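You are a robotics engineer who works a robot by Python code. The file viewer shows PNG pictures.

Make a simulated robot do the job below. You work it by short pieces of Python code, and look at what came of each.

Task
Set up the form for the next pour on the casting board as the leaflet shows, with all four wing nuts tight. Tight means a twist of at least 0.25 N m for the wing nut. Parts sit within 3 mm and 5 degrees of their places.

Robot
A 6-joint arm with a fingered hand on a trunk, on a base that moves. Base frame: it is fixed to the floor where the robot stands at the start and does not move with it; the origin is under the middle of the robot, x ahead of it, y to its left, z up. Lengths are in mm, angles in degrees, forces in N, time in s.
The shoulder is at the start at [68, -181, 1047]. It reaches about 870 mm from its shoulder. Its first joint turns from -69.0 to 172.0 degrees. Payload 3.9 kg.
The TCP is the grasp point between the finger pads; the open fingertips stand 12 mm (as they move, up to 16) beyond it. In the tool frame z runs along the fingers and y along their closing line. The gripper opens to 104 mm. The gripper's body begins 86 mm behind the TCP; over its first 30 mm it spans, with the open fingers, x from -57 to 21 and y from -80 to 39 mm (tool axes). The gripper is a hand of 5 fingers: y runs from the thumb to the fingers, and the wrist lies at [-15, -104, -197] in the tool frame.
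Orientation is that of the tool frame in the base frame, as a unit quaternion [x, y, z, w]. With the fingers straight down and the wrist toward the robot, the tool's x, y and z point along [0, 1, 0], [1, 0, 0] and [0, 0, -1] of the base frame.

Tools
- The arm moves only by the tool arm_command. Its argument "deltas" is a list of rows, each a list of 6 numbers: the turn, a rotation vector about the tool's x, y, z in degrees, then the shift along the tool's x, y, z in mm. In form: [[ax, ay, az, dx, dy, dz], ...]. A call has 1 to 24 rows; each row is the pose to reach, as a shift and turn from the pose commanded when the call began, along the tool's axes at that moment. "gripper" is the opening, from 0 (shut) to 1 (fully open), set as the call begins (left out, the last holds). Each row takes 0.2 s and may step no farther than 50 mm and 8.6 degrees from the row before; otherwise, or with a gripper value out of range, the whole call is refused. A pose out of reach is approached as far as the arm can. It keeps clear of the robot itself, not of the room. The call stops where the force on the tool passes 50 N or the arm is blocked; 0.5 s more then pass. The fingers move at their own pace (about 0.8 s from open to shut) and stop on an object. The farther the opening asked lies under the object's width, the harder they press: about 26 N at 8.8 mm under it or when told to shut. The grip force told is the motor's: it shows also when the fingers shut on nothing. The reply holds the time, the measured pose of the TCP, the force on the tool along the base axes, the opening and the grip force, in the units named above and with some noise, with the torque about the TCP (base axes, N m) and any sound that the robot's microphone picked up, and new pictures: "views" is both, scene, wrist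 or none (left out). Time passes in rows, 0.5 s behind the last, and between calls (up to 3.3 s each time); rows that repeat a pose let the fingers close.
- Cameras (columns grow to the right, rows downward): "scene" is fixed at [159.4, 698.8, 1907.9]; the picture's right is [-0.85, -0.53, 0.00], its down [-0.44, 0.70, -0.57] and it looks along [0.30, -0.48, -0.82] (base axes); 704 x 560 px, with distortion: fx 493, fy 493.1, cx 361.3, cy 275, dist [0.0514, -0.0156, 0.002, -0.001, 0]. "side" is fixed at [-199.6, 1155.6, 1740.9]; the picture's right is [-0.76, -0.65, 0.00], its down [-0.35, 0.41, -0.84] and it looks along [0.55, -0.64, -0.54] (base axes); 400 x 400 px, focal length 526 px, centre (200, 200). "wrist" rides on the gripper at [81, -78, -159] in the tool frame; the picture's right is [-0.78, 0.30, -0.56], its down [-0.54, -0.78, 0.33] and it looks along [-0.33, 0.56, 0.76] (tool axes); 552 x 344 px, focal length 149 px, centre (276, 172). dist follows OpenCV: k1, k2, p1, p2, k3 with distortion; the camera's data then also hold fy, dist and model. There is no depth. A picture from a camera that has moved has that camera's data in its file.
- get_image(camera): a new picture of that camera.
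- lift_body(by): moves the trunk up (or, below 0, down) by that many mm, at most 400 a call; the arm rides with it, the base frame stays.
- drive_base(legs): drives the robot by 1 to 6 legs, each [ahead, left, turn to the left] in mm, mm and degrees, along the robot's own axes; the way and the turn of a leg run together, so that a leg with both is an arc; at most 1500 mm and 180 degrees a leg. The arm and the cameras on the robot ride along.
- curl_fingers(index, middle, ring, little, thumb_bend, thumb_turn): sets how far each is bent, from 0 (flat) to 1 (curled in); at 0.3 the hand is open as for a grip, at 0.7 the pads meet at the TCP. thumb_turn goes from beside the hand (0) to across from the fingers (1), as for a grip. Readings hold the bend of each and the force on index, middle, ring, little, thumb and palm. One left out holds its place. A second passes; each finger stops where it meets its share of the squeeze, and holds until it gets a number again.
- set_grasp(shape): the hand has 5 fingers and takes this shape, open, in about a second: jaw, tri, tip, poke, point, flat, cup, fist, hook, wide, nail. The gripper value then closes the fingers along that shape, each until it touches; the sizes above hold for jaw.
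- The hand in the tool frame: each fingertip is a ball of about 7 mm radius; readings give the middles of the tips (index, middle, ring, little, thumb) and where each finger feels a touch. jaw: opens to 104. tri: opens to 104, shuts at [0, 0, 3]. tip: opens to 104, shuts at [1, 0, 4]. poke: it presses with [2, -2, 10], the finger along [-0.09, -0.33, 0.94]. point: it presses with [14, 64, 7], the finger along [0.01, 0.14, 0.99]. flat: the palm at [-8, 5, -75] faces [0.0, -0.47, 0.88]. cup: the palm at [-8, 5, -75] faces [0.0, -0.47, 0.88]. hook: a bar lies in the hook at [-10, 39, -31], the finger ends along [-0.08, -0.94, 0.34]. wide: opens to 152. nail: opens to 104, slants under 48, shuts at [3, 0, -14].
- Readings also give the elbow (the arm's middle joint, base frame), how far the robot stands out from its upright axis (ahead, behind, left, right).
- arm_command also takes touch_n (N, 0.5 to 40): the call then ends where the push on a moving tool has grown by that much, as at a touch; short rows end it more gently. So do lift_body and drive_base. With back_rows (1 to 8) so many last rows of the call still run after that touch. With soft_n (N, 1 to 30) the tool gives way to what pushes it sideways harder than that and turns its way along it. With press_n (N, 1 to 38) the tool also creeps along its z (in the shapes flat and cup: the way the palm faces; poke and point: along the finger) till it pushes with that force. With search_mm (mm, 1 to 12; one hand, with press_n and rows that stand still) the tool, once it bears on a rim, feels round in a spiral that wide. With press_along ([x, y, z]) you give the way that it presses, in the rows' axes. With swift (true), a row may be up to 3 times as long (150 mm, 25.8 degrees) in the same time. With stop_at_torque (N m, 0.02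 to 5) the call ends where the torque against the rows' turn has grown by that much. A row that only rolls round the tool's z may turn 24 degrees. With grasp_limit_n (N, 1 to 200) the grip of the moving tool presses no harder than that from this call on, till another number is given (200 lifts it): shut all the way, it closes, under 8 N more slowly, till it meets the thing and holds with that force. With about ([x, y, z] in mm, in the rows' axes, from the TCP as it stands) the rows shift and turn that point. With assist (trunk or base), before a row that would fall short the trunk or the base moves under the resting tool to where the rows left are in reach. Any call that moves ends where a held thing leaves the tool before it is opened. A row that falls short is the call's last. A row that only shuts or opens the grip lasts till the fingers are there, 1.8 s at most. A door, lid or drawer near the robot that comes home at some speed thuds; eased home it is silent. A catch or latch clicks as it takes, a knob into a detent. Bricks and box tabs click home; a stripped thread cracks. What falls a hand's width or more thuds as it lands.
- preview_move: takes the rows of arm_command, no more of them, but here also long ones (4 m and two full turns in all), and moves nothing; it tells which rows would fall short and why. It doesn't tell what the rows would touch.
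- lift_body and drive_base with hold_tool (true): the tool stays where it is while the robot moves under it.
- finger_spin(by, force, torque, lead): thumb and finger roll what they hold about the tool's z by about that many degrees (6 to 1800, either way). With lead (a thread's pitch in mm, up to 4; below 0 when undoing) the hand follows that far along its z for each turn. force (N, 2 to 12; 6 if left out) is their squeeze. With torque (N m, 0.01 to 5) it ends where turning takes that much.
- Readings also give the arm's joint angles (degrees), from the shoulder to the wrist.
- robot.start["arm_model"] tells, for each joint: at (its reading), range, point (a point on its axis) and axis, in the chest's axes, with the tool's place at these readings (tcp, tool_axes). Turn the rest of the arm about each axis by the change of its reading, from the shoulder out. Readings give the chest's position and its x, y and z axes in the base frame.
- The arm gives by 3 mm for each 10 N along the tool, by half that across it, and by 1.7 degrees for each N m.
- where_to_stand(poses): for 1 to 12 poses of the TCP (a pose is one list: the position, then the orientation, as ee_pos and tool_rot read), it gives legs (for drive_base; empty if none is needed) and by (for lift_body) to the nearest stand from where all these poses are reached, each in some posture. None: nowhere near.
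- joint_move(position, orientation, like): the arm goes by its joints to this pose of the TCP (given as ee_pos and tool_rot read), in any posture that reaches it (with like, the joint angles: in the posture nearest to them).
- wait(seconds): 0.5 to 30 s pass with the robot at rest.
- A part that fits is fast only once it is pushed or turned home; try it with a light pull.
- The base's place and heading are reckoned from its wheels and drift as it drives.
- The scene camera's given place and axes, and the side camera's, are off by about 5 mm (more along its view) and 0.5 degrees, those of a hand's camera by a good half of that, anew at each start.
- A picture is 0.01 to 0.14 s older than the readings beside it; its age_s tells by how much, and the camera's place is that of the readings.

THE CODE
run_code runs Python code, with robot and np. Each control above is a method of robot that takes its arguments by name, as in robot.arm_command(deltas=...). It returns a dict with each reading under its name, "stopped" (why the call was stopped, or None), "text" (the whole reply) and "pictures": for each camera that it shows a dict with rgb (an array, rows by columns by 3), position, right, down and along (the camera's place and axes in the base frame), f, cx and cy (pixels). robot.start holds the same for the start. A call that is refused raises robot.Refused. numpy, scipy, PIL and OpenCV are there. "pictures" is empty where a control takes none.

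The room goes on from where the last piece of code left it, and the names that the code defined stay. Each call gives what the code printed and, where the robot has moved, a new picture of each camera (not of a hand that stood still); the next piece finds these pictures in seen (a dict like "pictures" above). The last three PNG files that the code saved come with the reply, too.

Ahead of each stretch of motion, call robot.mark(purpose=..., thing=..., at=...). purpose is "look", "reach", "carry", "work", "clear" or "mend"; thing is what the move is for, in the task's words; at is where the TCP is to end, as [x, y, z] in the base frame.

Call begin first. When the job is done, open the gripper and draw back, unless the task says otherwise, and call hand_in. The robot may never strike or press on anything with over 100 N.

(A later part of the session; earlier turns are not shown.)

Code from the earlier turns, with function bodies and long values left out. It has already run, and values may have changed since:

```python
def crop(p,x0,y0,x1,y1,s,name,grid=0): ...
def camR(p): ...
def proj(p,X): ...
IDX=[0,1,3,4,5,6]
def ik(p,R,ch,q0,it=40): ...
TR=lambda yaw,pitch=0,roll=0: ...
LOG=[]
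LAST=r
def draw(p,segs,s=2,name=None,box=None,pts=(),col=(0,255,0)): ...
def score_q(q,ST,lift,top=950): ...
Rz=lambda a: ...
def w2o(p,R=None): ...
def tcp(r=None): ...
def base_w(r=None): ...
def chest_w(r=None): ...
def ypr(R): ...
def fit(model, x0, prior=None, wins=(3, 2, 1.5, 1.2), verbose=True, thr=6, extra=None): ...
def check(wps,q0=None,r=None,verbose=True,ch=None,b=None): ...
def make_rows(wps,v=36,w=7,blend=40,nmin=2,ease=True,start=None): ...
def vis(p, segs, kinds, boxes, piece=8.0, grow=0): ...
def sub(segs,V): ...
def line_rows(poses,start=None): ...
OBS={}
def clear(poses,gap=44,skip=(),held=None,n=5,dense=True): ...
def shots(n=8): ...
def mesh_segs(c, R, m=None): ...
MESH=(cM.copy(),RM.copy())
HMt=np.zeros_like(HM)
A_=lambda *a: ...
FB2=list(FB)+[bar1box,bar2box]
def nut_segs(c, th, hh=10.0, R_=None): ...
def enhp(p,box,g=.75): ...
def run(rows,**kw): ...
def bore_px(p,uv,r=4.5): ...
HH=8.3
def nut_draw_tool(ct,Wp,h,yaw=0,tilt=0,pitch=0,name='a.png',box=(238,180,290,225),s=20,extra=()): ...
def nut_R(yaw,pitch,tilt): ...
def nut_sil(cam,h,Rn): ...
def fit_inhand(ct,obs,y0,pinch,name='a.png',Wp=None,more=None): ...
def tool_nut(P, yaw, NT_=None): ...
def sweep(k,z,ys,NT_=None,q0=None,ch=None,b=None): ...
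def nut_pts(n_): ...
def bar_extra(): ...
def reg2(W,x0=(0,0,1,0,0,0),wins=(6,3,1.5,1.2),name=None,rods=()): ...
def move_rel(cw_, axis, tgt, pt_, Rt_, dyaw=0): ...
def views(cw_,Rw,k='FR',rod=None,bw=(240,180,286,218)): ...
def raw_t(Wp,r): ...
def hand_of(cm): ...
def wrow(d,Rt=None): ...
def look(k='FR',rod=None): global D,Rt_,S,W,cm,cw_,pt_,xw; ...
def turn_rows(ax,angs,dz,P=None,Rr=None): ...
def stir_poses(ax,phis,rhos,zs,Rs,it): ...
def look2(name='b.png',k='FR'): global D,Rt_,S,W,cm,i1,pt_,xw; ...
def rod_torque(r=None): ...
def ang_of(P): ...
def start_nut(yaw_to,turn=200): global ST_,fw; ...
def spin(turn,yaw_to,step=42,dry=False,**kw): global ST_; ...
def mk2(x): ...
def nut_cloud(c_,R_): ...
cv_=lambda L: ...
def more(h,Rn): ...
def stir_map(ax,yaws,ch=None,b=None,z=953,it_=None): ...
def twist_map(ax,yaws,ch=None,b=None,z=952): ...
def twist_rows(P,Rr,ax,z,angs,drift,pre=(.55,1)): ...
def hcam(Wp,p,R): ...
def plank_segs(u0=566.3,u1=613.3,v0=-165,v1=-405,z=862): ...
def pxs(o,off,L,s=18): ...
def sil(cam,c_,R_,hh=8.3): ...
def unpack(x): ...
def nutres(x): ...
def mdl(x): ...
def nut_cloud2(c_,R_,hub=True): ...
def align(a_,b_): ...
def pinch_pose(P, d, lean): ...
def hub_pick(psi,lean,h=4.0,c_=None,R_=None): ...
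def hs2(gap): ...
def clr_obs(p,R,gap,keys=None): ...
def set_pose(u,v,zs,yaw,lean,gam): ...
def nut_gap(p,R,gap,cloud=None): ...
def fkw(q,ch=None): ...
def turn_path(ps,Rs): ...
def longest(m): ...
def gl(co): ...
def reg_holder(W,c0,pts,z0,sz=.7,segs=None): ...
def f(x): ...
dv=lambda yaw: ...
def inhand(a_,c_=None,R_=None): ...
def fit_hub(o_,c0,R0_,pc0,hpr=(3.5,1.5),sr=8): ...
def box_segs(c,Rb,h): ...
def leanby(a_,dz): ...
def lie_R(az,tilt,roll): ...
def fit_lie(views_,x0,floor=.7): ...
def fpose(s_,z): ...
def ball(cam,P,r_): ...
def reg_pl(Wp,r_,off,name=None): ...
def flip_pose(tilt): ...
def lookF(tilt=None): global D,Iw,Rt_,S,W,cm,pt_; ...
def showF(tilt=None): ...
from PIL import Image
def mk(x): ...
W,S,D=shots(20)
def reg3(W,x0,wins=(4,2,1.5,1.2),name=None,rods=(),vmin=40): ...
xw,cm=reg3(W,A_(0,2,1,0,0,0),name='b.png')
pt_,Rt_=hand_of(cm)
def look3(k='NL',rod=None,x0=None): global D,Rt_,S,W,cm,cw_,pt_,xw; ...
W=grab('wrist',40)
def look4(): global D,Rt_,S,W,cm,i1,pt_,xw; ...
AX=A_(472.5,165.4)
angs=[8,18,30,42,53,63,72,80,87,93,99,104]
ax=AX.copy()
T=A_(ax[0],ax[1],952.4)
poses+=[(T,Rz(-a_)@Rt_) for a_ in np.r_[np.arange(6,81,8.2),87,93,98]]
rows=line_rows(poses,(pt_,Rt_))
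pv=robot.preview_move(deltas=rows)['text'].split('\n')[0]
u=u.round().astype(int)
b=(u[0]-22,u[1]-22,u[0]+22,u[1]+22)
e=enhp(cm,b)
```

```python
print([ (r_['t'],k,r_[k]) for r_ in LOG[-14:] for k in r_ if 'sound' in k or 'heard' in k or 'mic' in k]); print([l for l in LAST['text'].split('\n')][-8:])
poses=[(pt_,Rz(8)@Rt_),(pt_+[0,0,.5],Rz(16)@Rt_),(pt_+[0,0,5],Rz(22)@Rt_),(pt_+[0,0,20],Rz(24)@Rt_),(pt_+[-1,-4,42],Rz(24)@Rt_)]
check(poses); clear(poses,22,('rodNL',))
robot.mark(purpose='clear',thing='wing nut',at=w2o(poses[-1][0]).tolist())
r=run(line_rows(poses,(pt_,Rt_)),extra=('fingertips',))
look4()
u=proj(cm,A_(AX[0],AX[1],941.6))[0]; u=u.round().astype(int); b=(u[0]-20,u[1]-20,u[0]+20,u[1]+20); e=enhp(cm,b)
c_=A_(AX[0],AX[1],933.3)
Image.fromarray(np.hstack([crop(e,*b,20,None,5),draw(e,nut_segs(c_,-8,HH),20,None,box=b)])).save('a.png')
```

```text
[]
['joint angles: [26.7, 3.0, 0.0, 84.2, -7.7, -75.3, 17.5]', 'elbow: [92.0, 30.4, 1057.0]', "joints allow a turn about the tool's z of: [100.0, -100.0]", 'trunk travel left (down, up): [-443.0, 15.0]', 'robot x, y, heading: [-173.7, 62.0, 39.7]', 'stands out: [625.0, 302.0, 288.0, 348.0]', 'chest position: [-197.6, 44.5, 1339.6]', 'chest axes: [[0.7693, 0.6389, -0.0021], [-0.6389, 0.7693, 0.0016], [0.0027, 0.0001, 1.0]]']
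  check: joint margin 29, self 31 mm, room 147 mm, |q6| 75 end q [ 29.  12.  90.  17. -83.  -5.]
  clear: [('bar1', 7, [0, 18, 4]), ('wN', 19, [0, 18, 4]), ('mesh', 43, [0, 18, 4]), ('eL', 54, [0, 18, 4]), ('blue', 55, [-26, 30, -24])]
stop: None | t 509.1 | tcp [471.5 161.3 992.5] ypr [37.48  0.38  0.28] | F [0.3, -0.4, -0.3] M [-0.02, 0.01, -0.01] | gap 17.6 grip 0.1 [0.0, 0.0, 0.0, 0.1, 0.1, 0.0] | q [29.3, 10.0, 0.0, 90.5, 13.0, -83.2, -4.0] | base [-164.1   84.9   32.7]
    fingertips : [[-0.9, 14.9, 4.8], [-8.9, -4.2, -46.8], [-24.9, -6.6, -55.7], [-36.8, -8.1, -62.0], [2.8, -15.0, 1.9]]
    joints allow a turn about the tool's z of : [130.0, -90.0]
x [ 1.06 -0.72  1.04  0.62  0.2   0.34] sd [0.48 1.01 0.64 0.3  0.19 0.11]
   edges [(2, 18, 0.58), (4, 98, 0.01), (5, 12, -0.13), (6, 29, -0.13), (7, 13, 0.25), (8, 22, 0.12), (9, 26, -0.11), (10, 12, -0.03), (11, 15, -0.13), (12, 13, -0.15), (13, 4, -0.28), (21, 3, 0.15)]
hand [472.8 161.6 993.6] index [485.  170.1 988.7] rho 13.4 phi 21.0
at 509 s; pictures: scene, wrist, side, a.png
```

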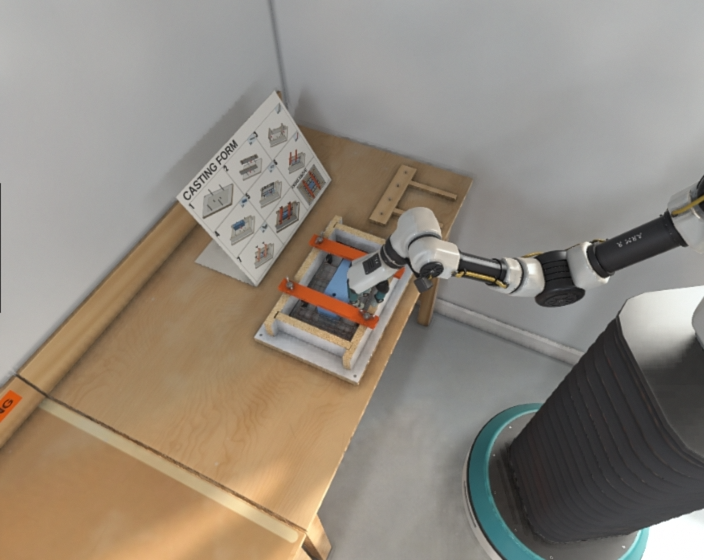

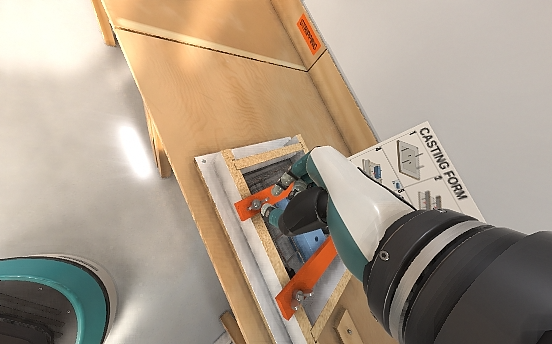

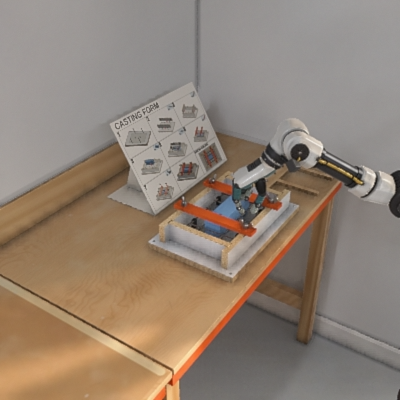

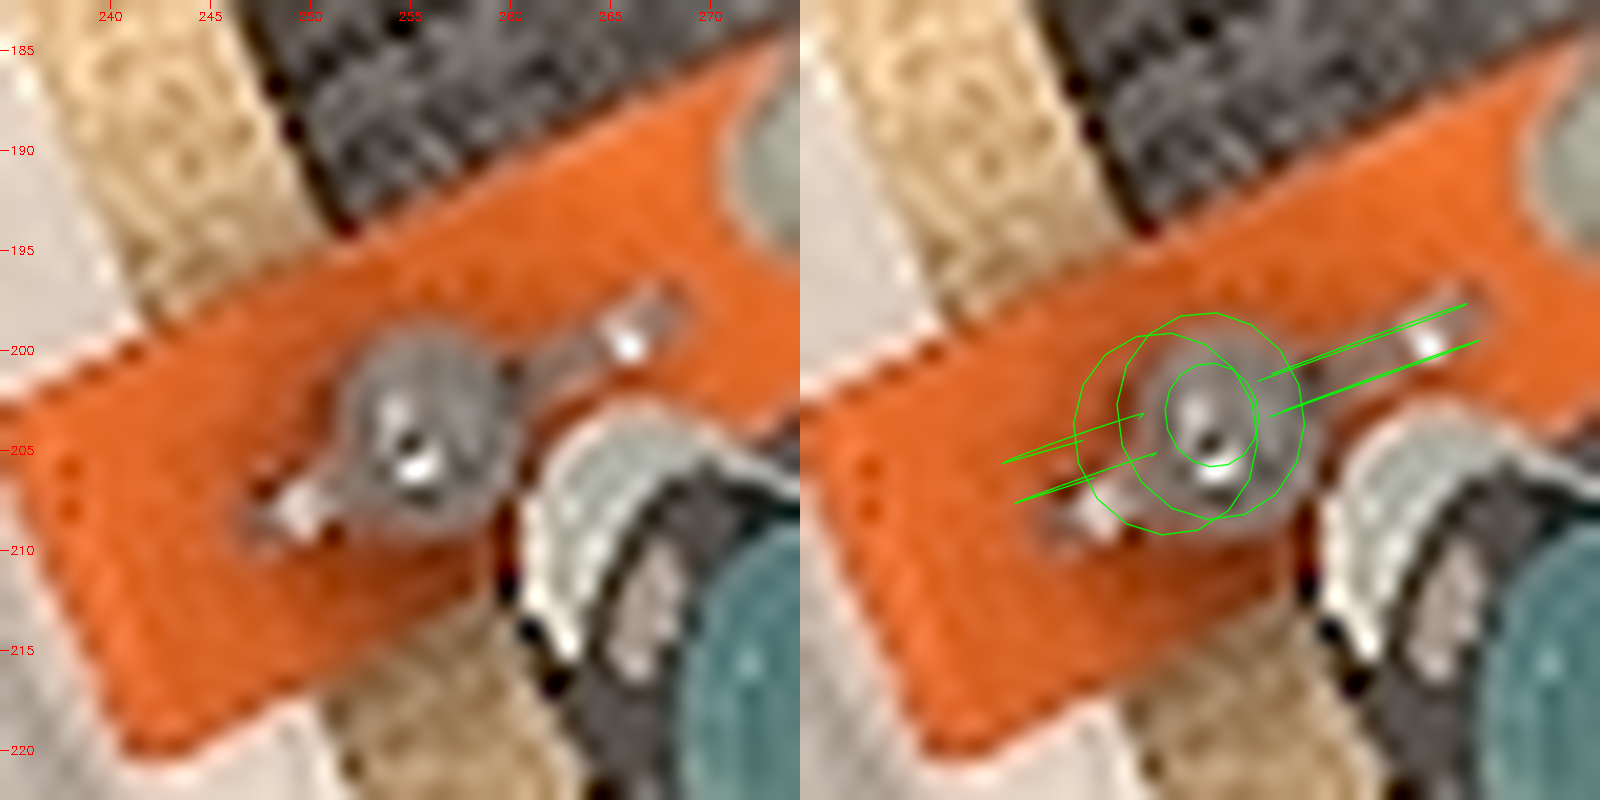

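```python
print(HMt.shape,HMt.dtype,HMt[250,450],HMt[100,100])
pts=np.array([[u,v,z] for u in (455,572,690) for v in (-92,15,90,165,272) for z in (870,935)],float)
hand_is=HMt[250,450]
res=[]
for U in (380,410,440,470):
  for V in (-180,-120,-60,0):
    for Z in (1040,1080):
      for yw in (-40,-25,-10,5):
        c=hcam(W,A_(U,V,Z),TR(yw)); uv=proj(c,pts); ok=(uv[:,0]>3)&(uv[:,0]<548)&(uv[:,1]>3)&(uv[:,1]<340)&(((pts-c['position'])@camR(c)[2])>20)
        iu=np.clip(uv.round().astype(int),0,[551,343]); ok&=HMt[iu[:,1],iu[:,0]]!=hand_is
        q,e=ik(A_(U,V,Z),TR(yw),chest_w(),np.array(LAST['joint angles'],float))
        s_=score_q(q[None],np.array([base_w()]),280)[0]
        res.append((ok.sum(),round(float(s_.min())),U,V,Z,yw,round(e,1),round(float(np.linalg.norm(c['position']-[572,90,900])))))
res=[r_ for r_ in res if r_[1]>=15 and r_[6]<1]
for r_ in sorted(res,key=lambda r_:(-r_[0],r_[7]))[:15]: print(r_)
```

```text
(344, 552) uint8 1 0
(np.int64(30), 31, 470, -60, 1080, 5, 0.0, 394)
(np.int64(29), 21, 410, -60, 1040, -10, 0.0, 378)
(np.int64(29), 17, 440, -60, 1080, -10, 0.0, 395)
(np.int64(29), 23, 440, -60, 1080, 5, 0.0, 409)
(np.int64(29), 18, 410, -60, 1080, -10, 0.0, 410)
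(np.int64(28), 23, 470, -60, 1040, -10, 0.0, 346)
(np.int64(28), 34, 470, -60, 1040, 5, 0.0, 360)
(np.int64(28), 22, 440, -60, 1040, -10, 0.0, 361)
(np.int64(28), 26, 440, -60, 1040, 5, 0.0, 377)
(np.int64(28), 18, 470, -60, 1080, -10, 0.0, 381)
(np.int64(26), 19, 470, 0, 1040, -10, 0.0, 341)
(np.int64(26), 16, 440, 0, 1040, -10, 0.0, 357)
(np.int64(26), 18, 470, 0, 1080, 5, 0.0, 387)
(np.int64(26), 16, 440, 0, 1080, 5, 0.0, 402)
(np.int64(25), 15, 470, -60, 1040, -25, 0.0, 332)
at 509 s; pictures: none, as the robot has not moved
```

```python
p0,R0=tcp(); Pe=A_(440,-70,1075)
wps=[(p0+[0,-25,45],TR(34)),(Pe,TR(5))]
rows,poses=make_rows(wps,36,7,40)
check([tcp()]+poses); clear([tcp()]+poses,104)
pv=robot.preview_move(deltas=rows)['text'].split('\n')[0]; print(pv,len(rows)); assert 'every row' in pv
robot.mark(purpose='clear',thing='form',at=w2o(Pe).tolist())
r=run(rows,gripper=1.0)
W,S,D=shots(20); xw,cm=reg2(W,A_(2,1,2,0,0,0),wins=(6,3,1.5,1.2),name='a.png')
crop(S,235,195,445,395,6,'b.png'); crop(D,135,160,325,295,7,'c.png');
```

```text
UNREACHED [ 440.  -70. 1075.] 8.973320517117113 [ -6.  70.   0. 120.  40. -75.  59.]
  check: joint margin 23, self 55 mm, room 119 mm, |q6| 75 end q [ -6.  70. 120.  40. -75.  59.]
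  clear: [('bar1', 50, [0, 59, 4]), ('rodNL', 58, [0, 59, 4]), ('eL', 67, [0, 59, 4]), ('wN', 67, [0, 59, 4]), ('blue', 68, [0, 59, 4])]
would fall short: row 9 (row 9: the arm can't take that pose from this posture; short by 5.0 mm and 1.0 degrees; another posture of the arm reaches the last pose; with assist the robot looks for a place from which the rows are in reach) 9
Traceback (most recent call last):
  File "code370", line 5, in <module>
    pv=robot.preview_move(deltas=rows)['text'].split('\n')[0]; print(pv,len(rows)); assert 'every row' in pv
                                                                                           ^^^^^^^^^^^^^^^^^
AssertionError
at 509 s; pictures: scene, wrist, side
```

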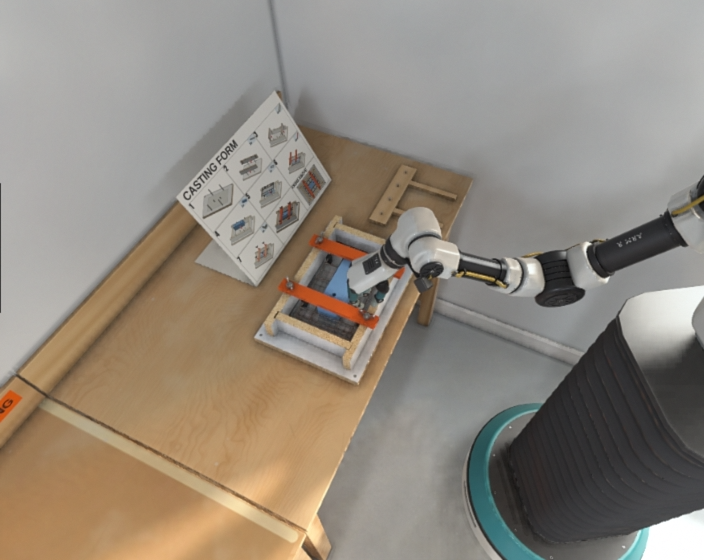

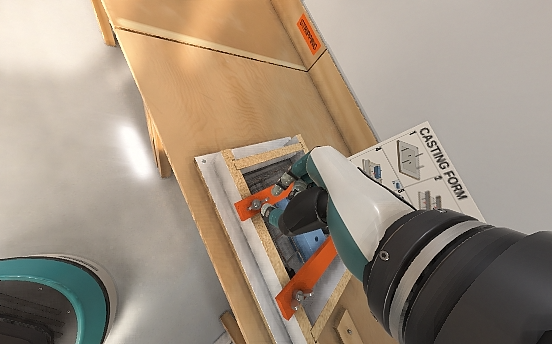

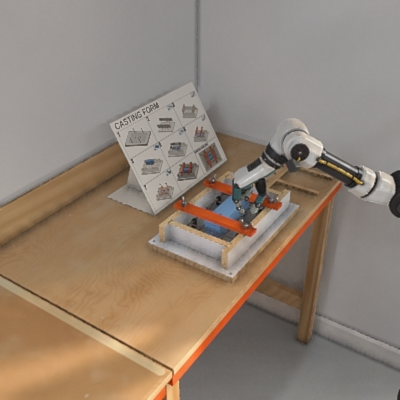

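```python
p0,R0=tcp(); Pe=A_(450,-70,1045)
wps=[(p0+[0,-25,38],TR(34)),(Pe,TR(-5))]
rows,poses=make_rows(wps,36,7,40)
qs=check([tcp()]+poses); print(qs[::2][:,IDX].round(0)); clear([tcp()]+poses,104)
pv=robot.preview_move(deltas=rows)['text'].split('\n')[0]; print(pv,len(rows)); assert 'every row' in pv and np.abs(np.diff(qs,axis=0)).max()<9
robot.mark(purpose='clear',thing='form',at=w2o(Pe).tolist())
r=run(rows,gripper=1.0)
W,S,D=shots(20); xw,cm=reg2(W,A_(2,1,2,0,0,0),wins=(6,3,1.5,1.2),name='a.png')
crop(S,235,195,445,395,6,'b.png'); crop(D,135,160,325,295,7,'c.png');
```

```text
check: joint margin 25, self 55 mm, room 170 mm, |q6| 83 end q [  2.  52. 115.  25. -86.  55.]
[[ 29.  10.  90.  14. -83.  -4.]
 [ 29.  13.  95.  14. -87.   0.]
 [ 26.  17. 100.  15. -89.   6.]
 [ 23.  21. 104.  15. -90.  13.]
 [ 20.  26. 107.  16. -90.  21.]
 [ 16.  32. 110.  17. -90.  29.]
 [ 11.  39. 112.  20. -89.  38.]
 [  4.  49. 115.  24. -87.  51.]]
  clear: [('bar1', 50, [0, 59, 4]), ('rodNL', 58, [0, 59, 4]), ('eL', 67, [0, 59, 4]), ('wN', 67, [0, 59, 4]), ('blue', 68, [0, 59, 4])]
every row is in reach 9
stop: None | t 511.5 | tcp [ 450.9  -70.4 1046.3] ypr [-4.88  0.09  0.24] | F [0.2, -0.2, 0.9] M [0.01, -0.01, 0.01] | gap 98.6 grip 0.1 [0.1, 0.0, 0.0, 0.0, 0.0, 0.1] | q [3.1, 51.4, 0.0, 115.7, 24.5, -87.5, 53.9] | base [-164.1   84.8   32.7]
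    joints allow a turn about the tool's z of : [50.0, -20.0]
reg [ 2.47 -0.82 -0.29  0.54  0.23  0.29]
at 511 s; pictures: scene, wrist, side, a.png, b.png, c.png
```

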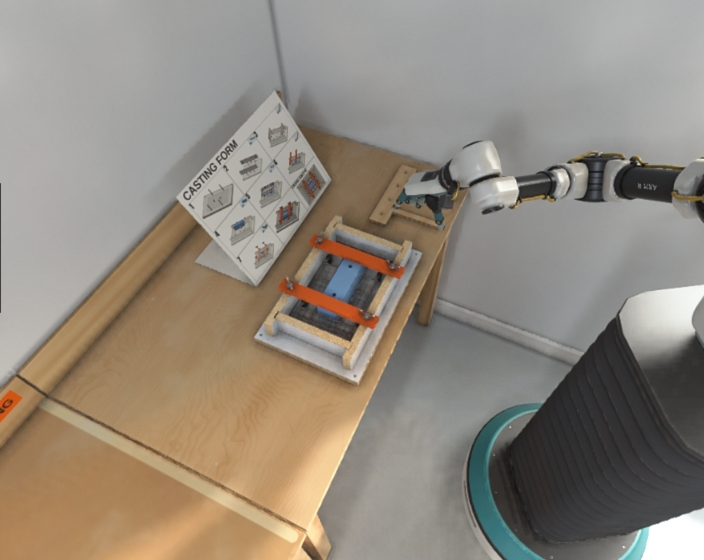

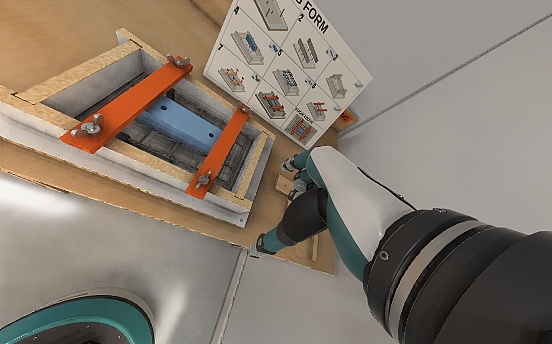

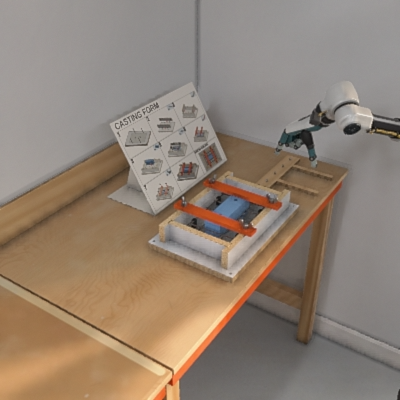

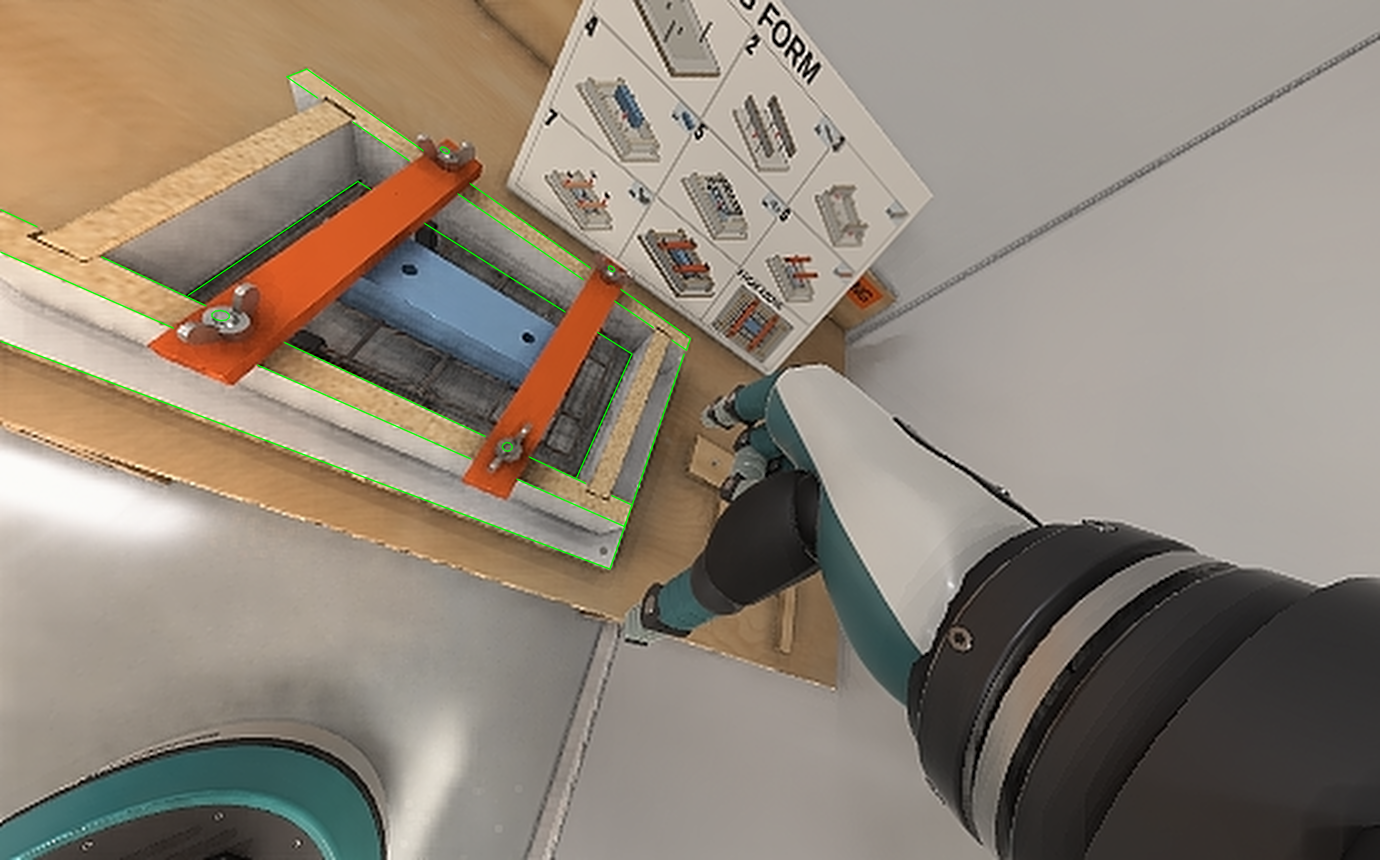

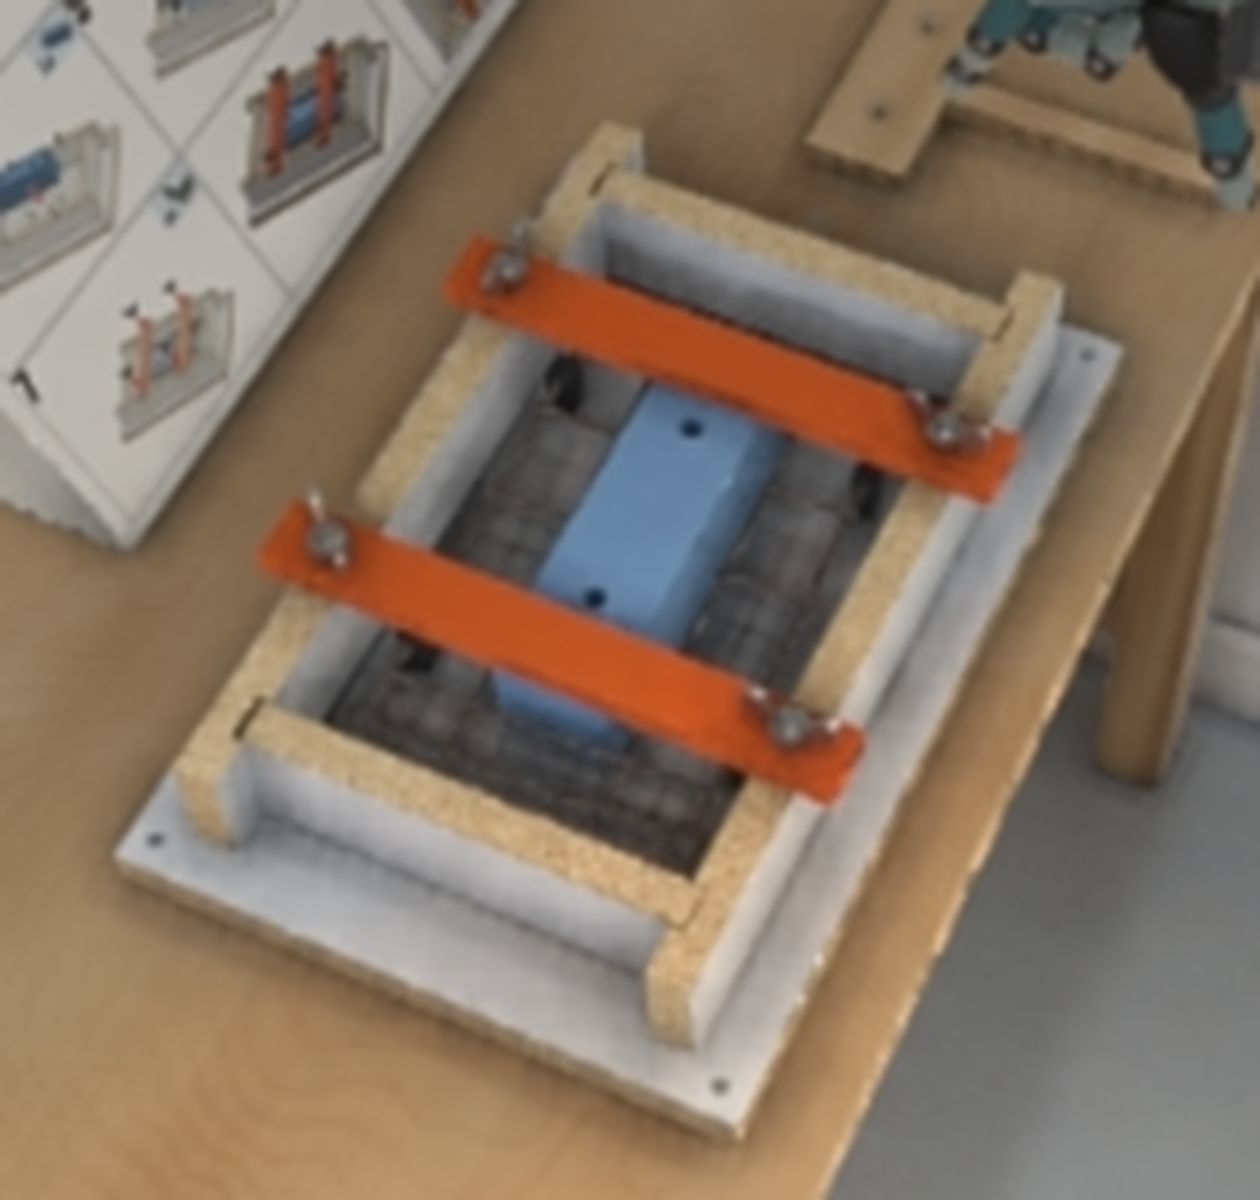

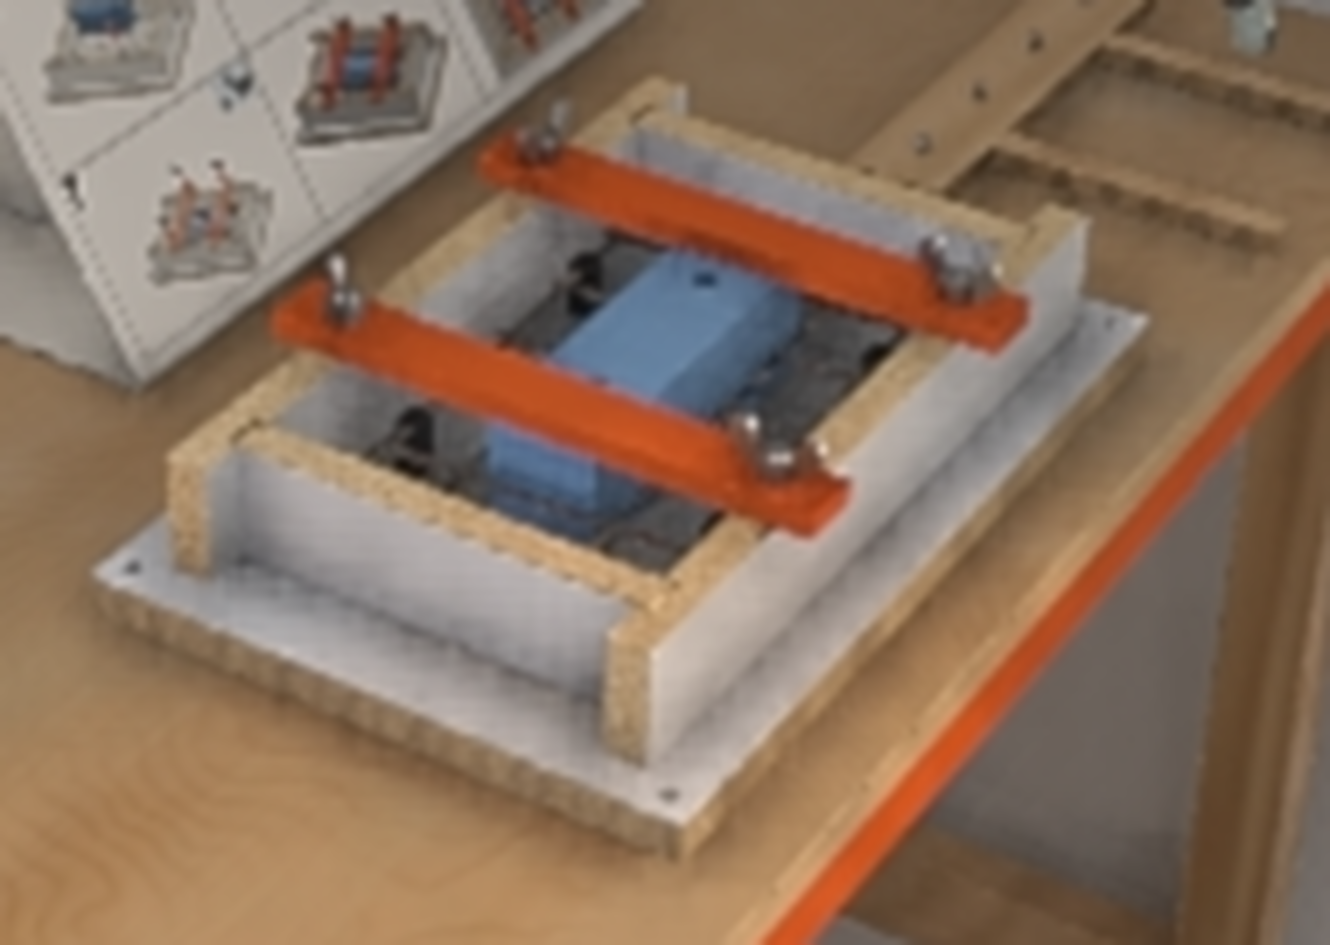

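```python
def bsegs(k,top=True):
    c,Rb,h=OBS[k]; h=np.array(h,float); P=[c+Rb@(h*[a,b_,1]) for a,b_ in ((-1,-1),(1,-1),(1,1),(-1,1))]; return [(P[i],P[(i+1)%4]) for i in range(4)]
for k in ('wN','wF','eL','eR','blue','mesh','bar1','bar2'):
    c,Rb,h=OBS[k]; print(k,(np.array(c)-[572.2,90.1,868]).round(1),np.round(np.degrees(np.arctan2(Rb[1,0],Rb[0,0])),1),np.round(h,1))
sg=sum([bsegs(k) for k in ('wN','wF','eL','eR','blue','mesh','bar1','bar2')],[])
draw(cm,sg,6,'a.png',box=(0,20,285,235))
S0=robot.start['pictures']['scene']['rgb']
Image.fromarray(np.hstack([crop(S0,0,70,480,540,2,None),crop(S,0,70,480,540,2,None)])).save('b.png')
crop(W,200,0,380,155,8,'c.png');
```

```text
wN [-99.8   0.5  27.4] 89.5 [180.2   9.3  27.4]
wF [99.7 -0.6 27.6] -90.4 [180.2   9.3  27.2]
eL [  0.6 149.3  26.8] -0.4 [94.   9.2 26.8]
eR [  -2.1 -149.    26.8] -0.4 [94.   9.2 26.8]
blue [-0.4 -0.5 26.8] 90.0 [85.  25.  26.5]
mesh [ 0.  -0.1 15. ] 90.0 [120.  74.  15.]
bar1 [ 0.2 74.9 60. ] 180.0 [125.   15.    5.3]
bar2 [  0. -75.  60.] 0.0 [125.   15.    5.3]
at 511 s; pictures: a.png, b.png, c.png
```

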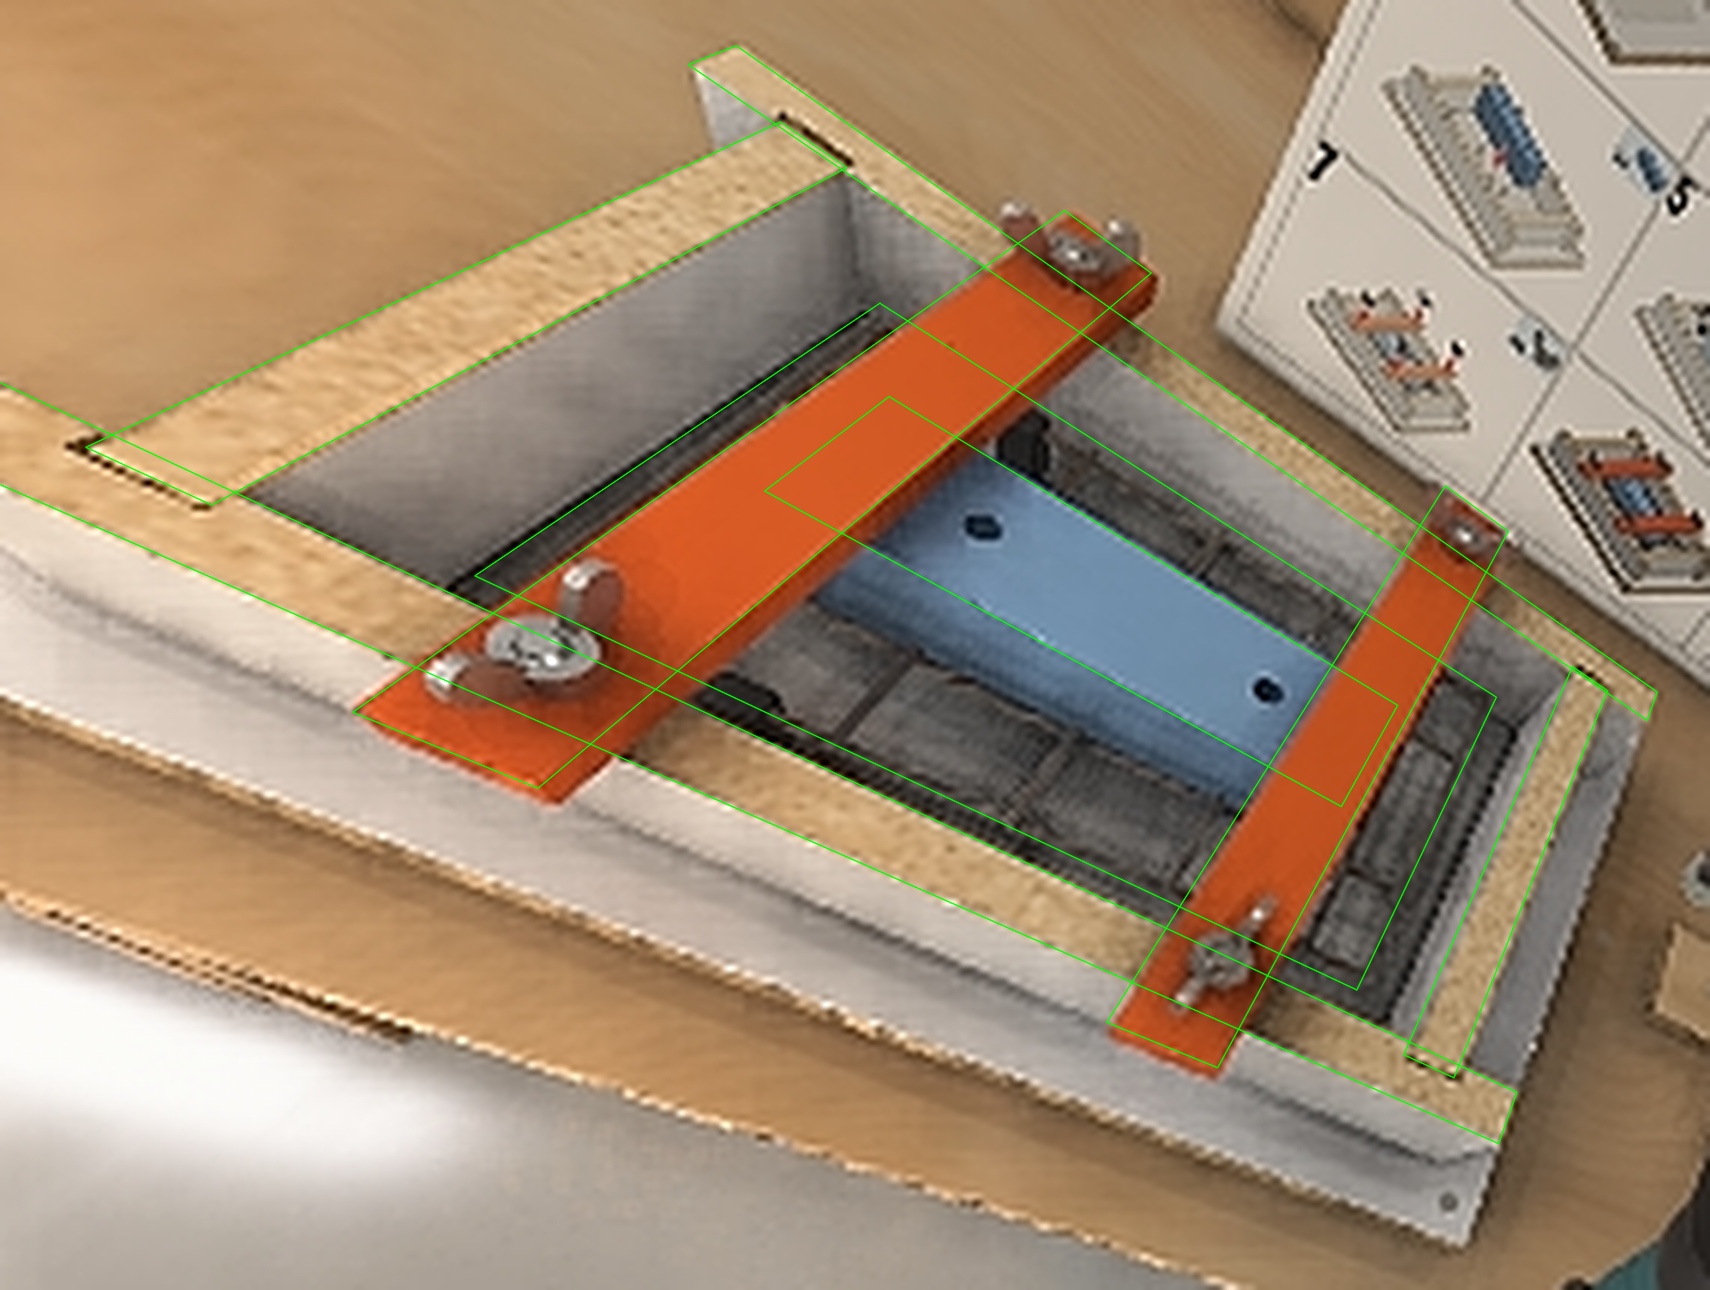

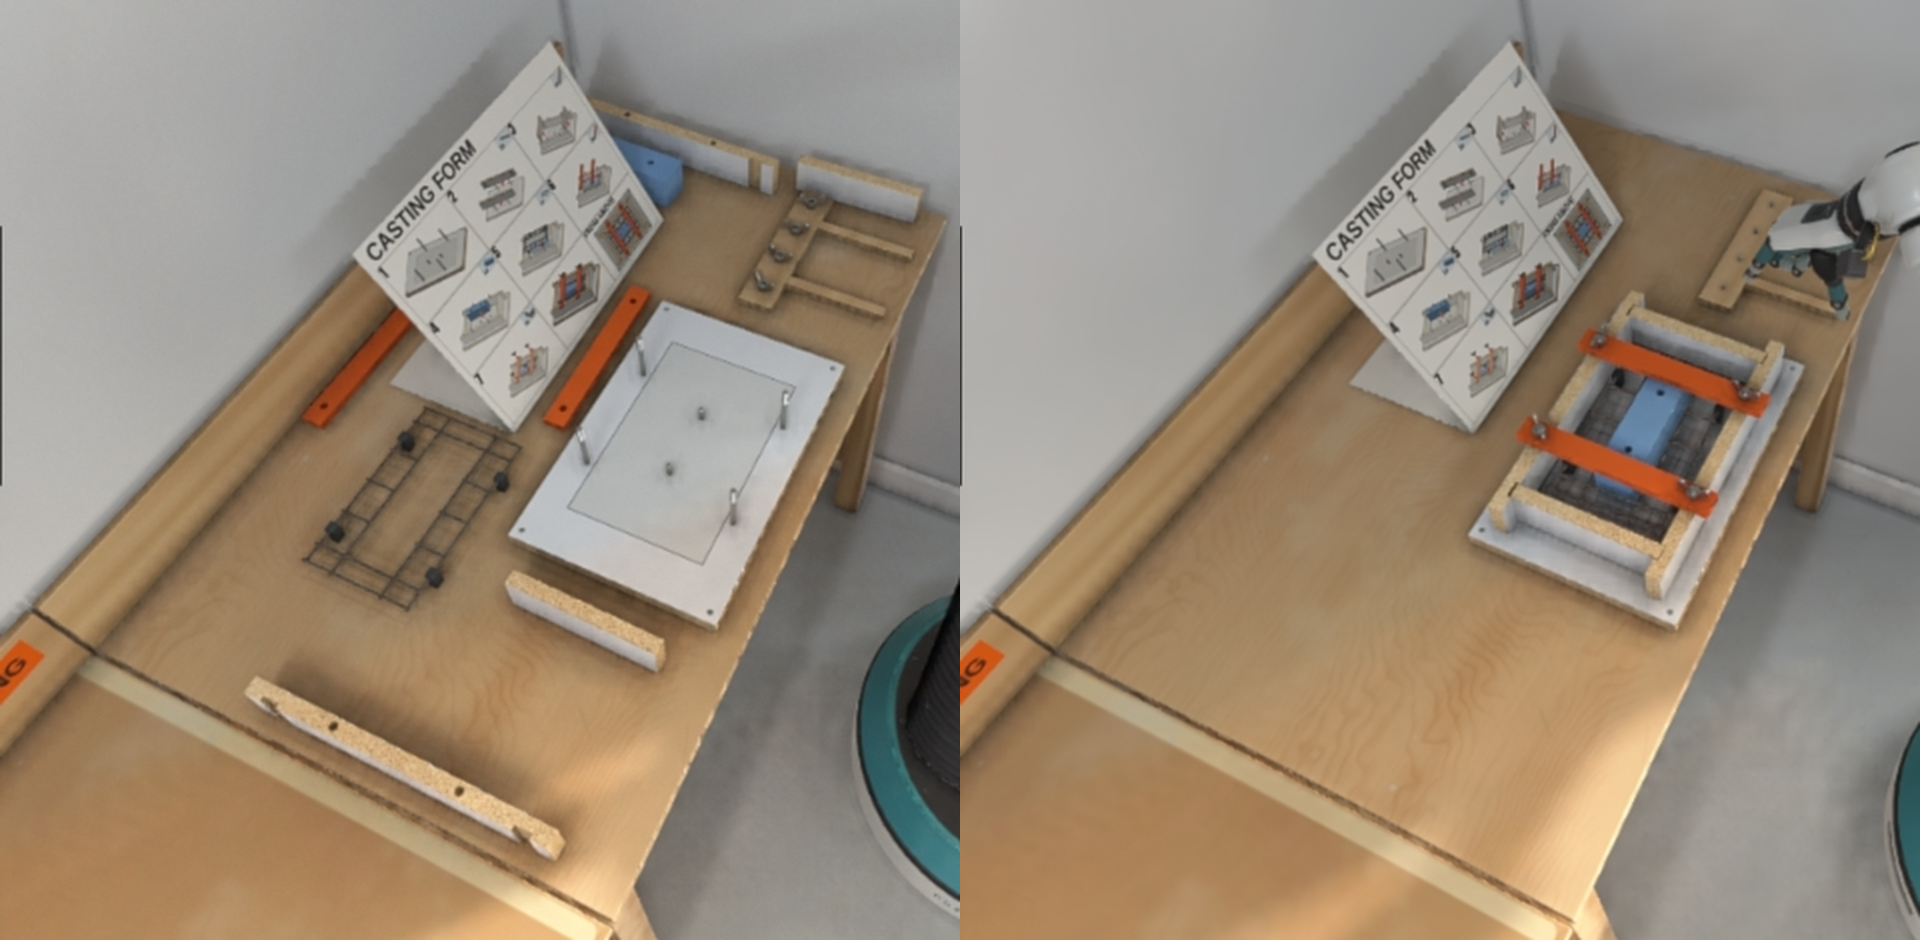

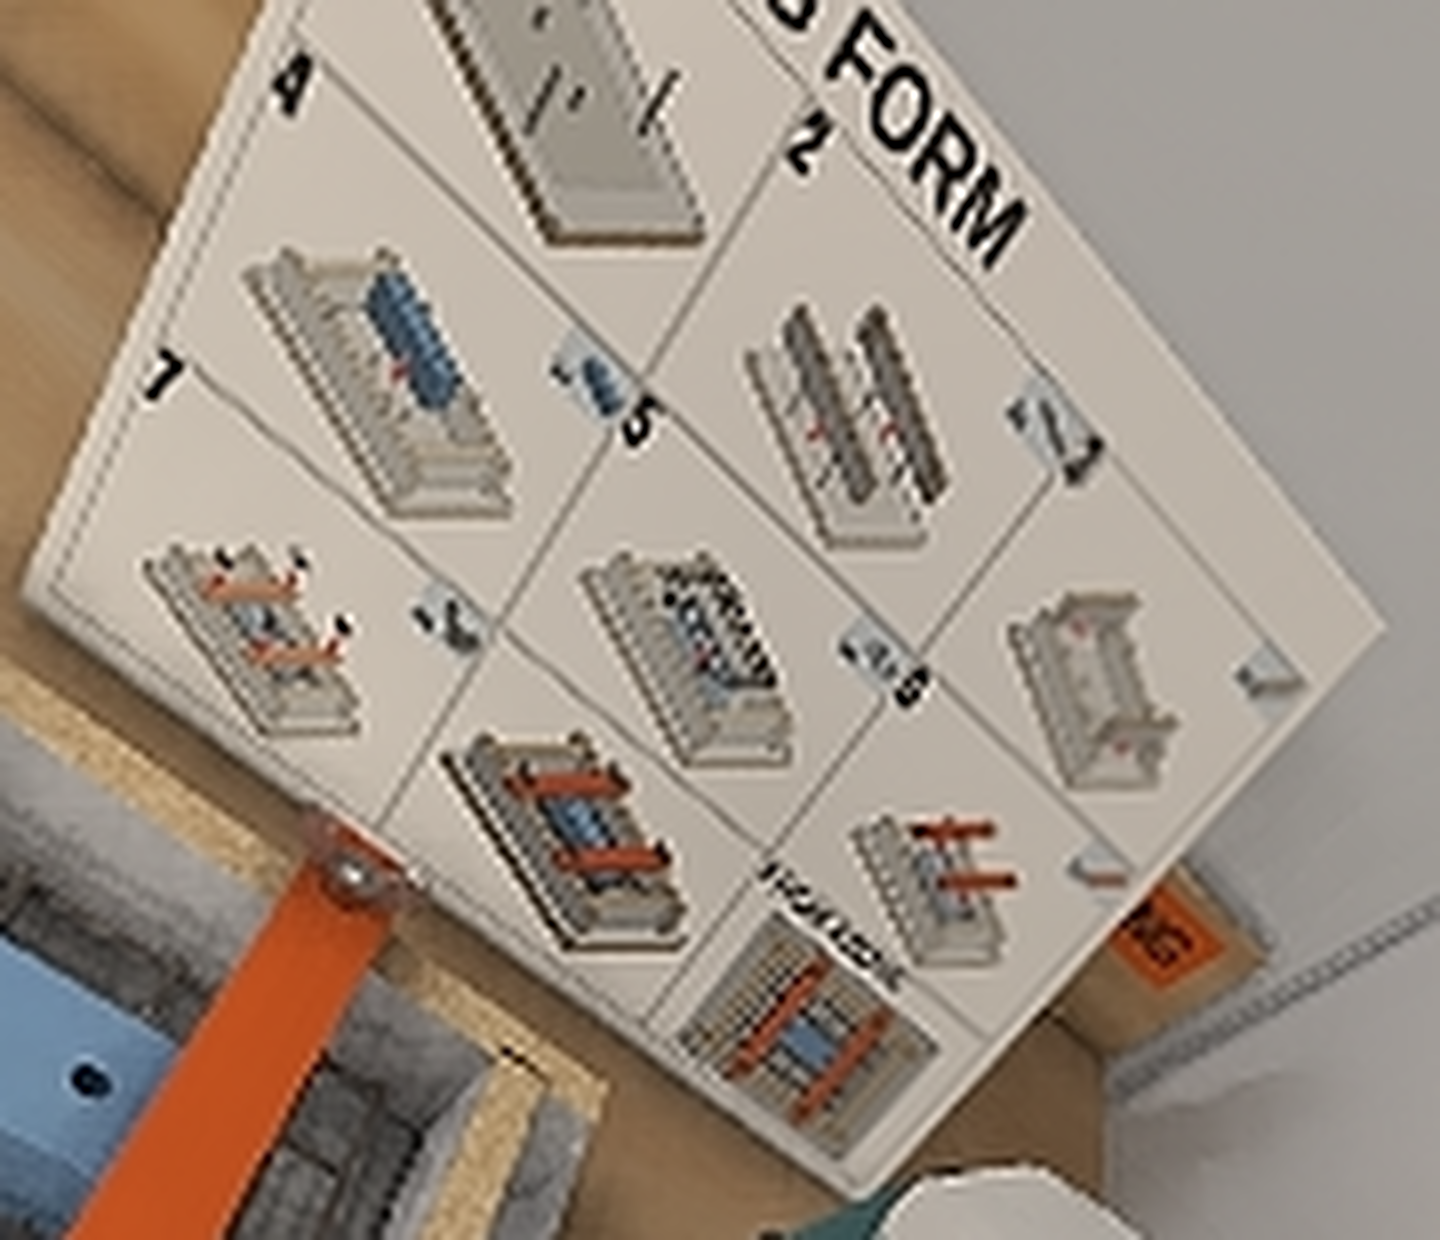

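```python
names=[k for k in globals() if 'mesh' in k.lower() or k.lower().startswith('msh') or k.startswith('MS')]
sg=list(mesh_segs(*MESH).values()); V_=vis(cm,sg,None,FB2)
b=(110,70,262,195); e=enhp(cm,(170,130,235,170),.8)
Image.fromarray(np.vstack([crop(e,*b,7,None),draw(e,sub(sg,V_),7,None,box=b)])).save('a.png')
md=lambda x:[dict(cam=cm,segs=sub(list(mesh_segs(MESH[0]+[x[0],x[1],0],Rz(x[2])@MESH[1]).values()),V_),kind='line',mask=HMt,thr=2,sig=.6)]
x=fit(md,np.zeros(3),wins=(2,1.5),extra=lambda x:x/np.array([5,5,3.])); print('mesh offset from the board centre',(MESH[0][:2]+x[:2]-[572.2,90.1]).round(1),'yaw',round(np.degrees(np.arctan2(MESH[1][1,0],MESH[1][0,0]))+x[2]-90,1))
```

```text
x [ 0.68 -1.12 -0.61] sd [0.18 0.18 0.17]
   edges [(0, 6, 0.32), (1, 31, -0.11), (2, 3, -0.18), (3, 18, -0.21), (4, 5, 0.0), (5, 37, 0.19), (6, 4, -0.04), (7, 34, 0.07), (8, 18, 0.12), (9, 23, -0.0), (10, 5, -0.71), (11, 3, -0.06), (12, 1, 1.71), (13, 3, 1.25), (14, 7, -0.73), (15, 2, 0.46)]
mesh offset from the board centre [ 1.  -2.5] yaw 1.3
at 511 s; pictures: a.png
```

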